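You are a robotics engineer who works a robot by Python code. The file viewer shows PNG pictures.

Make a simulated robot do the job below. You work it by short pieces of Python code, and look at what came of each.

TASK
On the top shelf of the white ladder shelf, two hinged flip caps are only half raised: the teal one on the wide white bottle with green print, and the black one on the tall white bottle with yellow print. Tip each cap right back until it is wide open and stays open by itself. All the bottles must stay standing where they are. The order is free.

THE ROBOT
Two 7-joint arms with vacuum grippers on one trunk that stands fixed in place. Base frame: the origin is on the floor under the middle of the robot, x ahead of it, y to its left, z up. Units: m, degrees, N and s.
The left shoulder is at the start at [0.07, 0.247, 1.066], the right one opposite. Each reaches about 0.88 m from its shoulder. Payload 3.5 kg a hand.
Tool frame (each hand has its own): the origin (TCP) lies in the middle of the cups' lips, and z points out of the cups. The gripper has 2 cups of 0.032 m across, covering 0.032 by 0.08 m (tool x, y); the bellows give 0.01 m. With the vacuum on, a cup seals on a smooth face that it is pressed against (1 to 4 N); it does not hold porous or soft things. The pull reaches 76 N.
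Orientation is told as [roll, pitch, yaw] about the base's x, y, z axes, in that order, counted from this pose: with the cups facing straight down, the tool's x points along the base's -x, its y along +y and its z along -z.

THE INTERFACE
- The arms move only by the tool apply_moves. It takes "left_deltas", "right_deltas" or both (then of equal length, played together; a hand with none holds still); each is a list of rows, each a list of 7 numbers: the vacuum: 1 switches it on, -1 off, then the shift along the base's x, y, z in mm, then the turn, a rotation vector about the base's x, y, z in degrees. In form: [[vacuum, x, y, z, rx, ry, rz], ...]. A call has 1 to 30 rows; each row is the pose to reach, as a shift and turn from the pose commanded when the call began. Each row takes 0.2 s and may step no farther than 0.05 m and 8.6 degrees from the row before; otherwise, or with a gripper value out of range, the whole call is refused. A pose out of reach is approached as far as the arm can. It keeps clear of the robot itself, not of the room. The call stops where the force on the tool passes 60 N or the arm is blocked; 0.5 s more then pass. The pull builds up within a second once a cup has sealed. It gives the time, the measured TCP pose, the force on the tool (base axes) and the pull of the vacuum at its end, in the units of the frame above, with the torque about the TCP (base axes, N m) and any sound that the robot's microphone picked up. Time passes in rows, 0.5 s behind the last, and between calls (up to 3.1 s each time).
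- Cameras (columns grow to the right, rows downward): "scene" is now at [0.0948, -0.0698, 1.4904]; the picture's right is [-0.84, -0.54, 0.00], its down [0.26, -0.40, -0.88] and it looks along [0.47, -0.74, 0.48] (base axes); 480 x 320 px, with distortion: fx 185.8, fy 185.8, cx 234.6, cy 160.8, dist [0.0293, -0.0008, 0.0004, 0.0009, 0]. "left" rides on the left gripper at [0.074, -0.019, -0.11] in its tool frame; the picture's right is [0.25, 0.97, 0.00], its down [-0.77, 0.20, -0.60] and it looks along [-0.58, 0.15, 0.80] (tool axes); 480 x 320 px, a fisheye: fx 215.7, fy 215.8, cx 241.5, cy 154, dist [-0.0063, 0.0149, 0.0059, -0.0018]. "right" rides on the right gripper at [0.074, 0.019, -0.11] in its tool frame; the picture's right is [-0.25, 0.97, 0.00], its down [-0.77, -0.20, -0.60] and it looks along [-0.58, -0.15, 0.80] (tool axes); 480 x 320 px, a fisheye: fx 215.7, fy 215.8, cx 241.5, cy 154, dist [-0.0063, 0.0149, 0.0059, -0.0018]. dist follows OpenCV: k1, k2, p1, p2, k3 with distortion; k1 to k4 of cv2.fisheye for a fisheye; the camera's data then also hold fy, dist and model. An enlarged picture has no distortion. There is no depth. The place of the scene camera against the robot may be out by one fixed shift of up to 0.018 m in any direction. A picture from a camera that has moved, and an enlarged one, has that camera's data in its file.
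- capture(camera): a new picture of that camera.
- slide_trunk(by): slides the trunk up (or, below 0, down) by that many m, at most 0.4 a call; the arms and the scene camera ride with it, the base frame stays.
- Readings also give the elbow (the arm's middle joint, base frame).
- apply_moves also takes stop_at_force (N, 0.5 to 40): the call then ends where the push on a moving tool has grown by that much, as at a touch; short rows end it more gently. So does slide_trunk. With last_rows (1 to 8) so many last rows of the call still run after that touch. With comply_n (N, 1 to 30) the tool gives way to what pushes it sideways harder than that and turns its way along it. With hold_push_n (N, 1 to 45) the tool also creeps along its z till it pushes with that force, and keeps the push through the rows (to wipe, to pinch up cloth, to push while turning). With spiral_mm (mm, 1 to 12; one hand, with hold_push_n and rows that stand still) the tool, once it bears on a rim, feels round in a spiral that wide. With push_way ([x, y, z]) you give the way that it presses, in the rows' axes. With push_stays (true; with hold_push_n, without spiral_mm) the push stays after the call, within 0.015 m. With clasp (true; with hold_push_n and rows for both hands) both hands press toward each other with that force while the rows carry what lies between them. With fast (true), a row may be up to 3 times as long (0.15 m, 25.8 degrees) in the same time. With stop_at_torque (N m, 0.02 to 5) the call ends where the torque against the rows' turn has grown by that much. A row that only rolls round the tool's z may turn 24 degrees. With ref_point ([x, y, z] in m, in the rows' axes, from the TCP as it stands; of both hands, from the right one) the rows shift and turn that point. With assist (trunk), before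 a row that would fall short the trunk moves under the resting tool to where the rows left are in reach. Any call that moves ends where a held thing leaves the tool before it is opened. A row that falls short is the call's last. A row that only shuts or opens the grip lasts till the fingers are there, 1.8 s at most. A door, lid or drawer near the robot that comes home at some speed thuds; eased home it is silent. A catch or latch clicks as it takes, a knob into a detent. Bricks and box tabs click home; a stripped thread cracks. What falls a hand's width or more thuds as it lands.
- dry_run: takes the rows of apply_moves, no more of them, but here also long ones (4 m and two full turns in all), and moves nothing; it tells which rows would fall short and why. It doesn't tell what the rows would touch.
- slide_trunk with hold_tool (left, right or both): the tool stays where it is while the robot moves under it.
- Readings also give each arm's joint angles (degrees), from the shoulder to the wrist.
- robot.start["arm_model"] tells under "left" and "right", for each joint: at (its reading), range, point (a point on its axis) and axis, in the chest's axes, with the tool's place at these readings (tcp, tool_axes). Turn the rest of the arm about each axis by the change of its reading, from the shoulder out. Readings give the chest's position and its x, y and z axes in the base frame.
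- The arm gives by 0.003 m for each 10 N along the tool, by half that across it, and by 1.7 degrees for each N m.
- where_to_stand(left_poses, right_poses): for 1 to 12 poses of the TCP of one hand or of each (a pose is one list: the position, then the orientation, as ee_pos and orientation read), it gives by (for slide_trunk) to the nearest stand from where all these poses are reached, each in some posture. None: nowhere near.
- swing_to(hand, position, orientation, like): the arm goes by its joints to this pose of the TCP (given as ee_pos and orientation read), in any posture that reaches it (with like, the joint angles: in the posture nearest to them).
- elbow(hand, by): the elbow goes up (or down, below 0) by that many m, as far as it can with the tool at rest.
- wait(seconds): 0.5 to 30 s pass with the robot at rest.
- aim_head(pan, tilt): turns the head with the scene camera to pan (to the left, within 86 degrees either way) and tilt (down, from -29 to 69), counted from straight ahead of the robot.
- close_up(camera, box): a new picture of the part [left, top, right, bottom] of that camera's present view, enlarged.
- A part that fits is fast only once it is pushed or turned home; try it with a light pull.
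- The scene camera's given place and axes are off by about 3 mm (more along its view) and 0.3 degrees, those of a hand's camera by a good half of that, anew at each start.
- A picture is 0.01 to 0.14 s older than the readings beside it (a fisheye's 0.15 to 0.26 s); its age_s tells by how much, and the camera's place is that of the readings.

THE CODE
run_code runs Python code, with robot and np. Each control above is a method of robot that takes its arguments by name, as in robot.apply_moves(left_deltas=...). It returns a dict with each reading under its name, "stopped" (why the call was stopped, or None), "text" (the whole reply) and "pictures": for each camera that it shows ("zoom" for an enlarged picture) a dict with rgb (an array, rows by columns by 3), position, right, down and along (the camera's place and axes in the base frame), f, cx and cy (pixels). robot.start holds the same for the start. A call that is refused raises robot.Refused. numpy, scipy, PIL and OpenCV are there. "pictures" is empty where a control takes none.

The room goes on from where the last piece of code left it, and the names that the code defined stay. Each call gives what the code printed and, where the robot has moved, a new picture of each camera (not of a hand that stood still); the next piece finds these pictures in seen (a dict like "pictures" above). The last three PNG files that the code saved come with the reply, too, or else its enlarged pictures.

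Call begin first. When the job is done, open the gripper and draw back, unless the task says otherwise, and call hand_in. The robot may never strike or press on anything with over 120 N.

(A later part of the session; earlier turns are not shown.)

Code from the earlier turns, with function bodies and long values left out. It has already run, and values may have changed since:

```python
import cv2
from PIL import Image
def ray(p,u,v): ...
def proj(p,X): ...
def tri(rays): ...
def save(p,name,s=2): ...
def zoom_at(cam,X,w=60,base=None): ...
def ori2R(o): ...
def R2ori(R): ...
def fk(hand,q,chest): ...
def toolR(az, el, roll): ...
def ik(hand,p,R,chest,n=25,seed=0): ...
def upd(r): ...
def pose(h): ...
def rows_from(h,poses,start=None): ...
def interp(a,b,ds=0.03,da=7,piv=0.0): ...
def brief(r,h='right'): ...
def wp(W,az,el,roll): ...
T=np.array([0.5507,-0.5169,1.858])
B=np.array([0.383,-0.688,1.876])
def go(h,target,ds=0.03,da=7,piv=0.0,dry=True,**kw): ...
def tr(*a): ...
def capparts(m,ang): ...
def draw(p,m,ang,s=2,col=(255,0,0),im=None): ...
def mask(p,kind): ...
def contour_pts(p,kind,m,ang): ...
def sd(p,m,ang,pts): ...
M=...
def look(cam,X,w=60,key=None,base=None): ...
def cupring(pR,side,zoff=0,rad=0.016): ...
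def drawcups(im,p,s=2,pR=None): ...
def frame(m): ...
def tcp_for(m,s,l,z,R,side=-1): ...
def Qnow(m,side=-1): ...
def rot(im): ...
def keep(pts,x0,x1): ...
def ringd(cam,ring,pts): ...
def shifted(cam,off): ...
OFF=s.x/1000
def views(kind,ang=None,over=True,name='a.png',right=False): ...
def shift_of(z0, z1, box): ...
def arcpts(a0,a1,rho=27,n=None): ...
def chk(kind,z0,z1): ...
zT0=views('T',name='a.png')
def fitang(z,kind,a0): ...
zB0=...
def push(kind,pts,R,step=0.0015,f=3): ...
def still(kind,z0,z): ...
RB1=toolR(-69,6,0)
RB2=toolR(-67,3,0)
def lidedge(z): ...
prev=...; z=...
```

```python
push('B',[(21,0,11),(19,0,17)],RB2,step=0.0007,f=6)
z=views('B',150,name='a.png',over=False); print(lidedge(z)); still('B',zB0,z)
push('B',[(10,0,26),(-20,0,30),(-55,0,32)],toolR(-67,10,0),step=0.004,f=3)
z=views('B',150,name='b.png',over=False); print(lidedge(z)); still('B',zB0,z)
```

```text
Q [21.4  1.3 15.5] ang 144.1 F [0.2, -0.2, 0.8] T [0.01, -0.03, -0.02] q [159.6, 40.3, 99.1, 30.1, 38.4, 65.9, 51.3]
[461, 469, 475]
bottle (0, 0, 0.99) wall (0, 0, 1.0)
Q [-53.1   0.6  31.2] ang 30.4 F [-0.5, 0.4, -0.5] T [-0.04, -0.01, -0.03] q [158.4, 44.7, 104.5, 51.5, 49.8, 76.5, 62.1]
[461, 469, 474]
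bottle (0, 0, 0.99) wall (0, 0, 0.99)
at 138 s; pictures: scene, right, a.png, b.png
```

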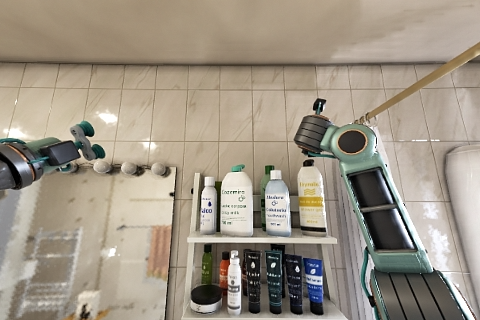

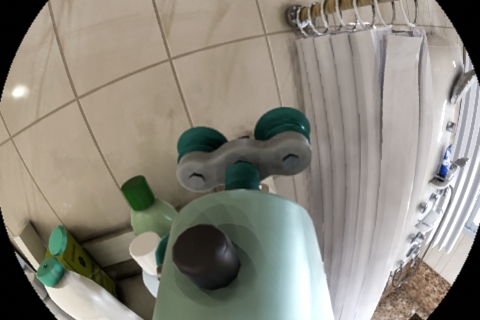

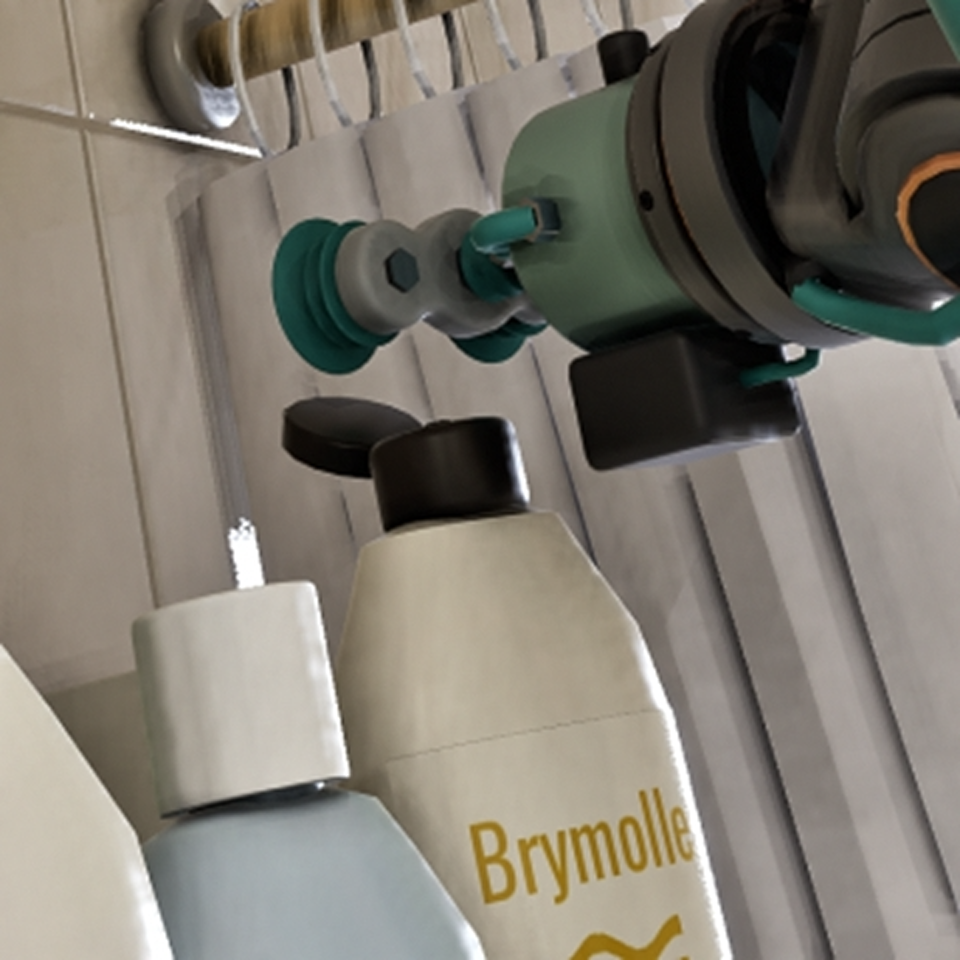

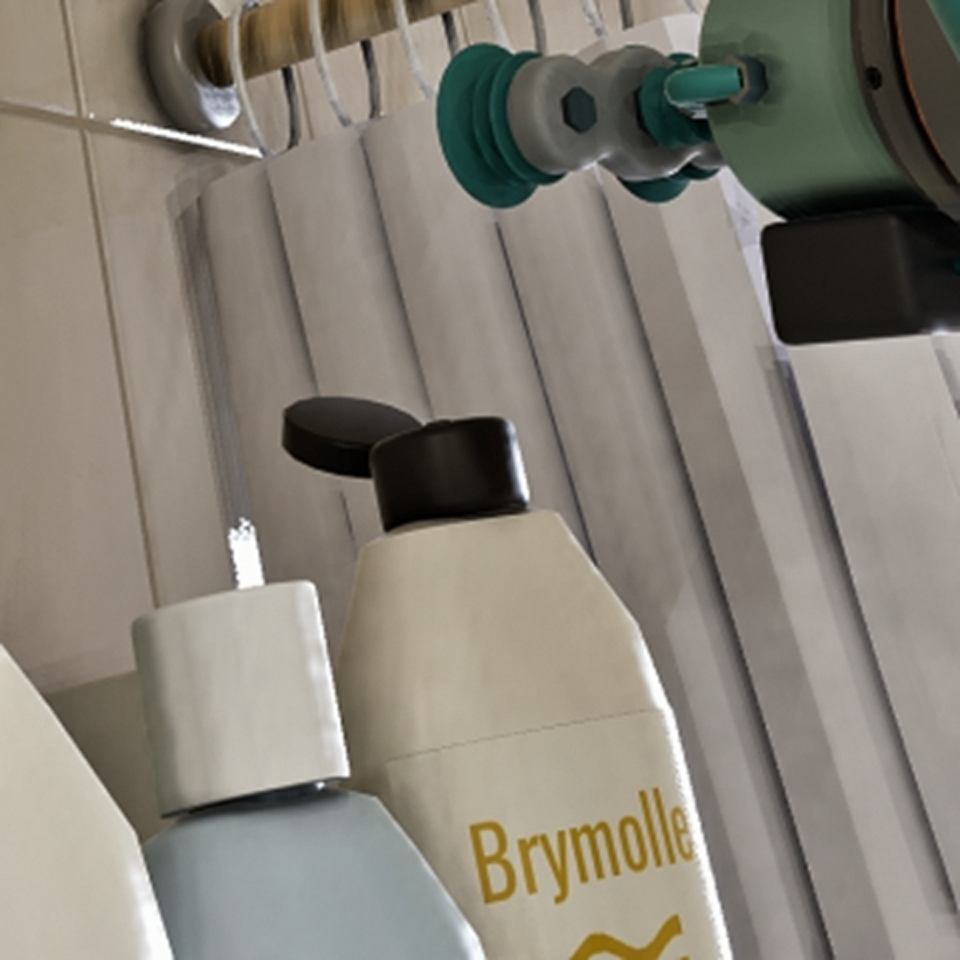

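```python
r=go('right',wp([0.25,-0.43,1.86],-42,12,0),piv=0.19,ds=0.02)
upd(robot.wait(seconds=0.7))
p=robot.capture(camera='right')['pictures']['right']
z1=shifted(zoom_at('right',np.array(M['T']['c'])+[0.005,-0.015,0.005],75,p),OFF)
z2=shifted(zoom_at('right',np.array(M['B']['c'])+[0,0,0.005],90,p),OFF)
m,a,x=fitang(z1,'T',150);print('teal',a,x); i1=draw(z1,m,a,1)
m,a,x=fitang(z2,'B',150);print('black',a,x); i2=draw(z2,m,a,1)
Image.fromarray(np.concatenate([i1,i2],1)).save('a.png')
r=go('right',wp([0.25,-0.36,1.85],-25,25,0),piv=0.19,ds=0.02)
upd(robot.wait(seconds=10))
z=views('B',150,name='x.png',over=False); print(lidedge(z)); still('B',zB0,z)
z=views('T',150,name='x.png',over=False); still('T',zT0,z)
z=robot.close_up(camera='left',box=[10,50,190,230])['pictures']['zoom']; save(rot(z['rgb']),'b.png')
z=zoom_at('scene',(T+B)/2-[0,0,.16],240); save(z,'c.png')
```

```text
stopped None | right [0.3884, -0.5533, 1.8999] [-179.7, 78.4, -41.7] F [0.9, -0.3, 0.2] T [0.0, -0.02, -0.02] q [148.7, 42.3, 134.5, 59.3, 79.6, 72.9, 80.8] elbow [0.196, -0.4707, 1.5875] chest [0.0015, -0.0006, 1.3363]
["right joints allow a turn about the tool's z of: [100.0, -270.0]"]
teal 149.48000682796174 [ 1.1298 -0.1468 -0.52  ]
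black 151.7538333092325 [ 2.6162 -0.551   1.7538]
stopped None | right [0.4055, -0.4313, 1.9305] [180.0, 64.9, -25.1] F [0.9, 0.2, 0.4] T [0.01, 0.01, -0.03] q [149.0, 42.4, 126.3, 72.8, 73.1, 55.9, 93.0] elbow [0.2008, -0.4703, 1.5878] chest [0.0015, -0.0007, 1.3359]
["right joints allow a turn about the tool's z of: [90.0, -280.0]"]
[461, 469, 474]
bottle (0, 0, 0.98) wall (0, 0, 1.0)
bottle (0, 0, 0.99) wall (0, 0, 0.99)
at 153 s; pictures: scene, right, x.png, b.png, c.png
```

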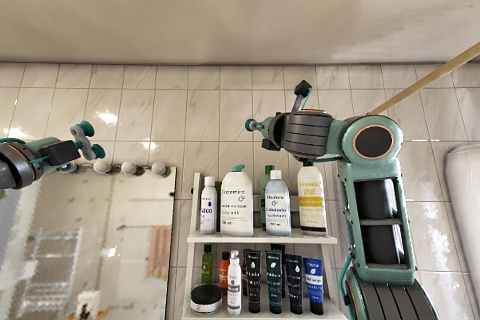

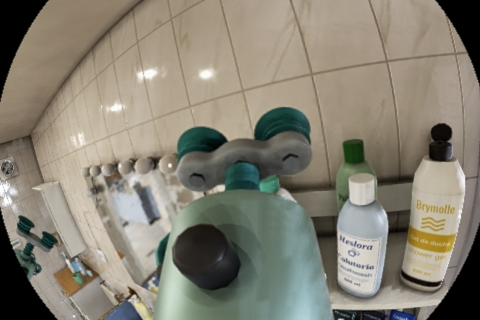

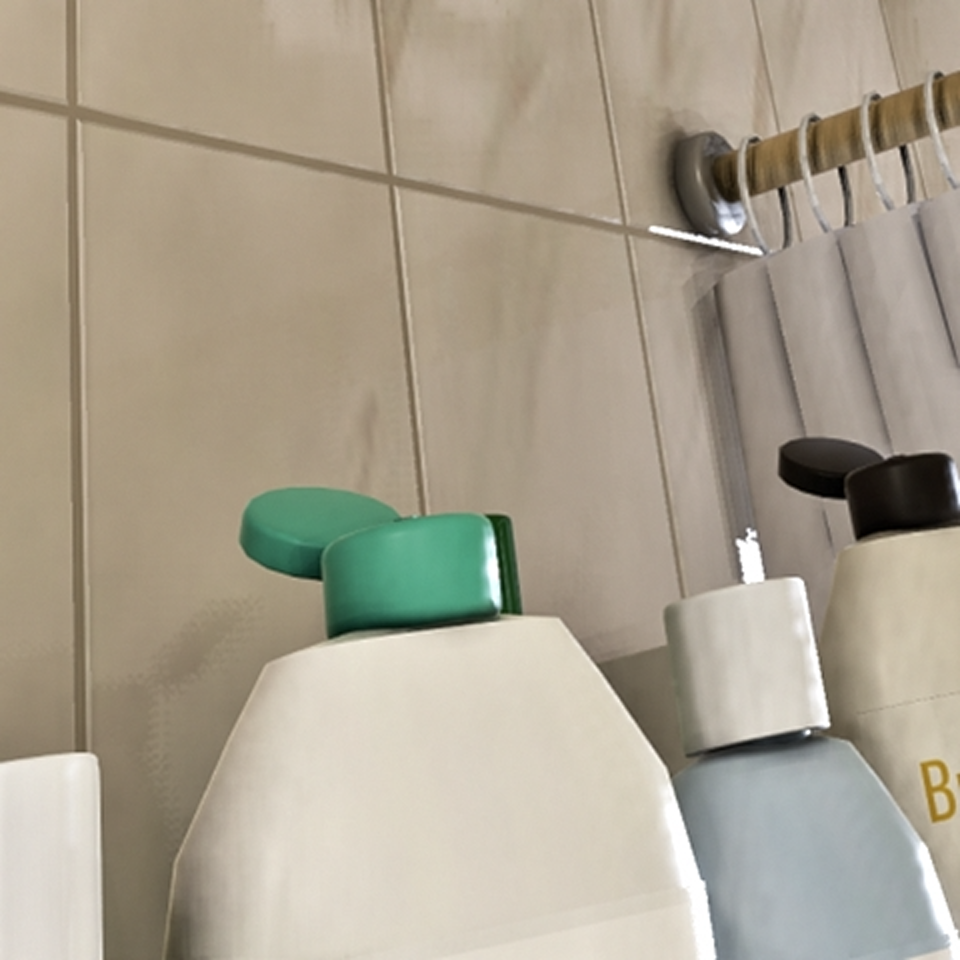

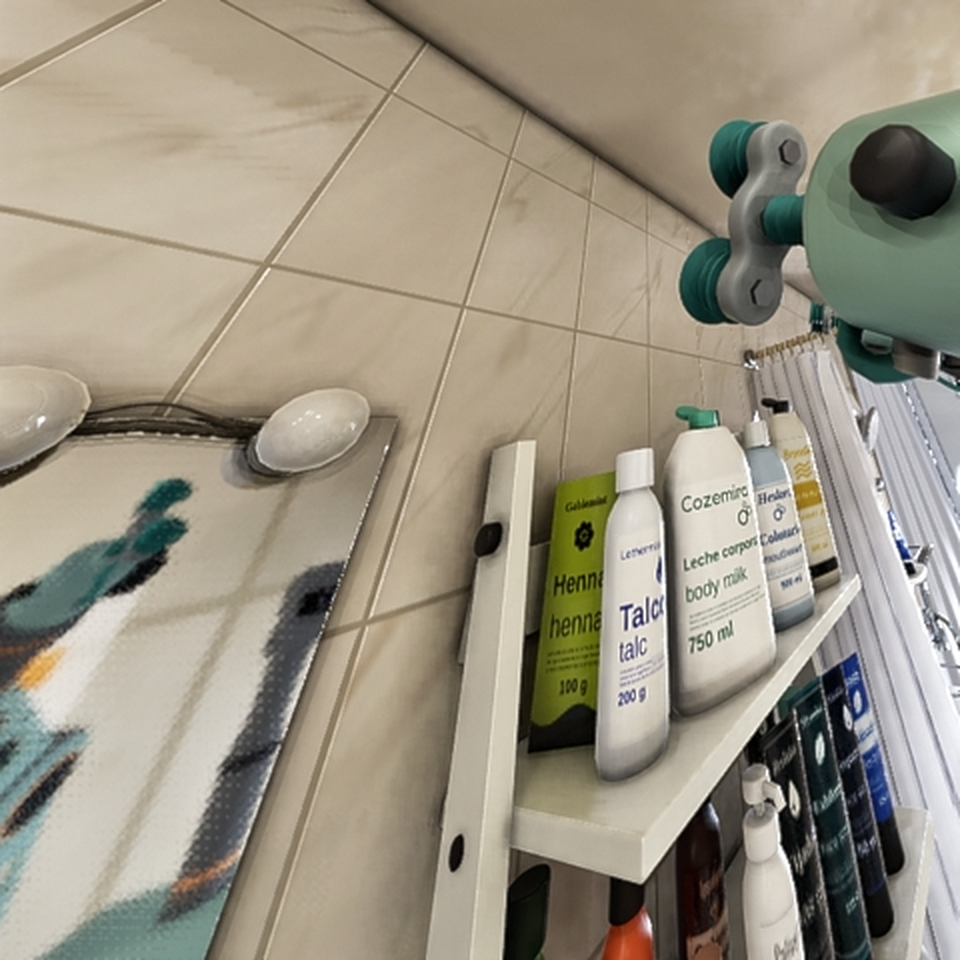

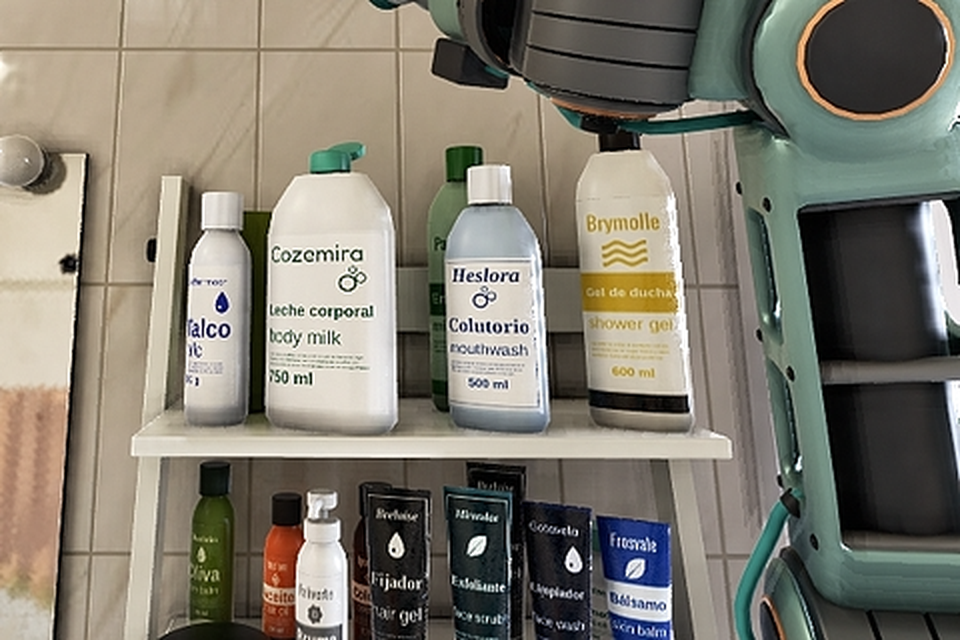

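Request:
hand_in()

```text
Handed in.
```

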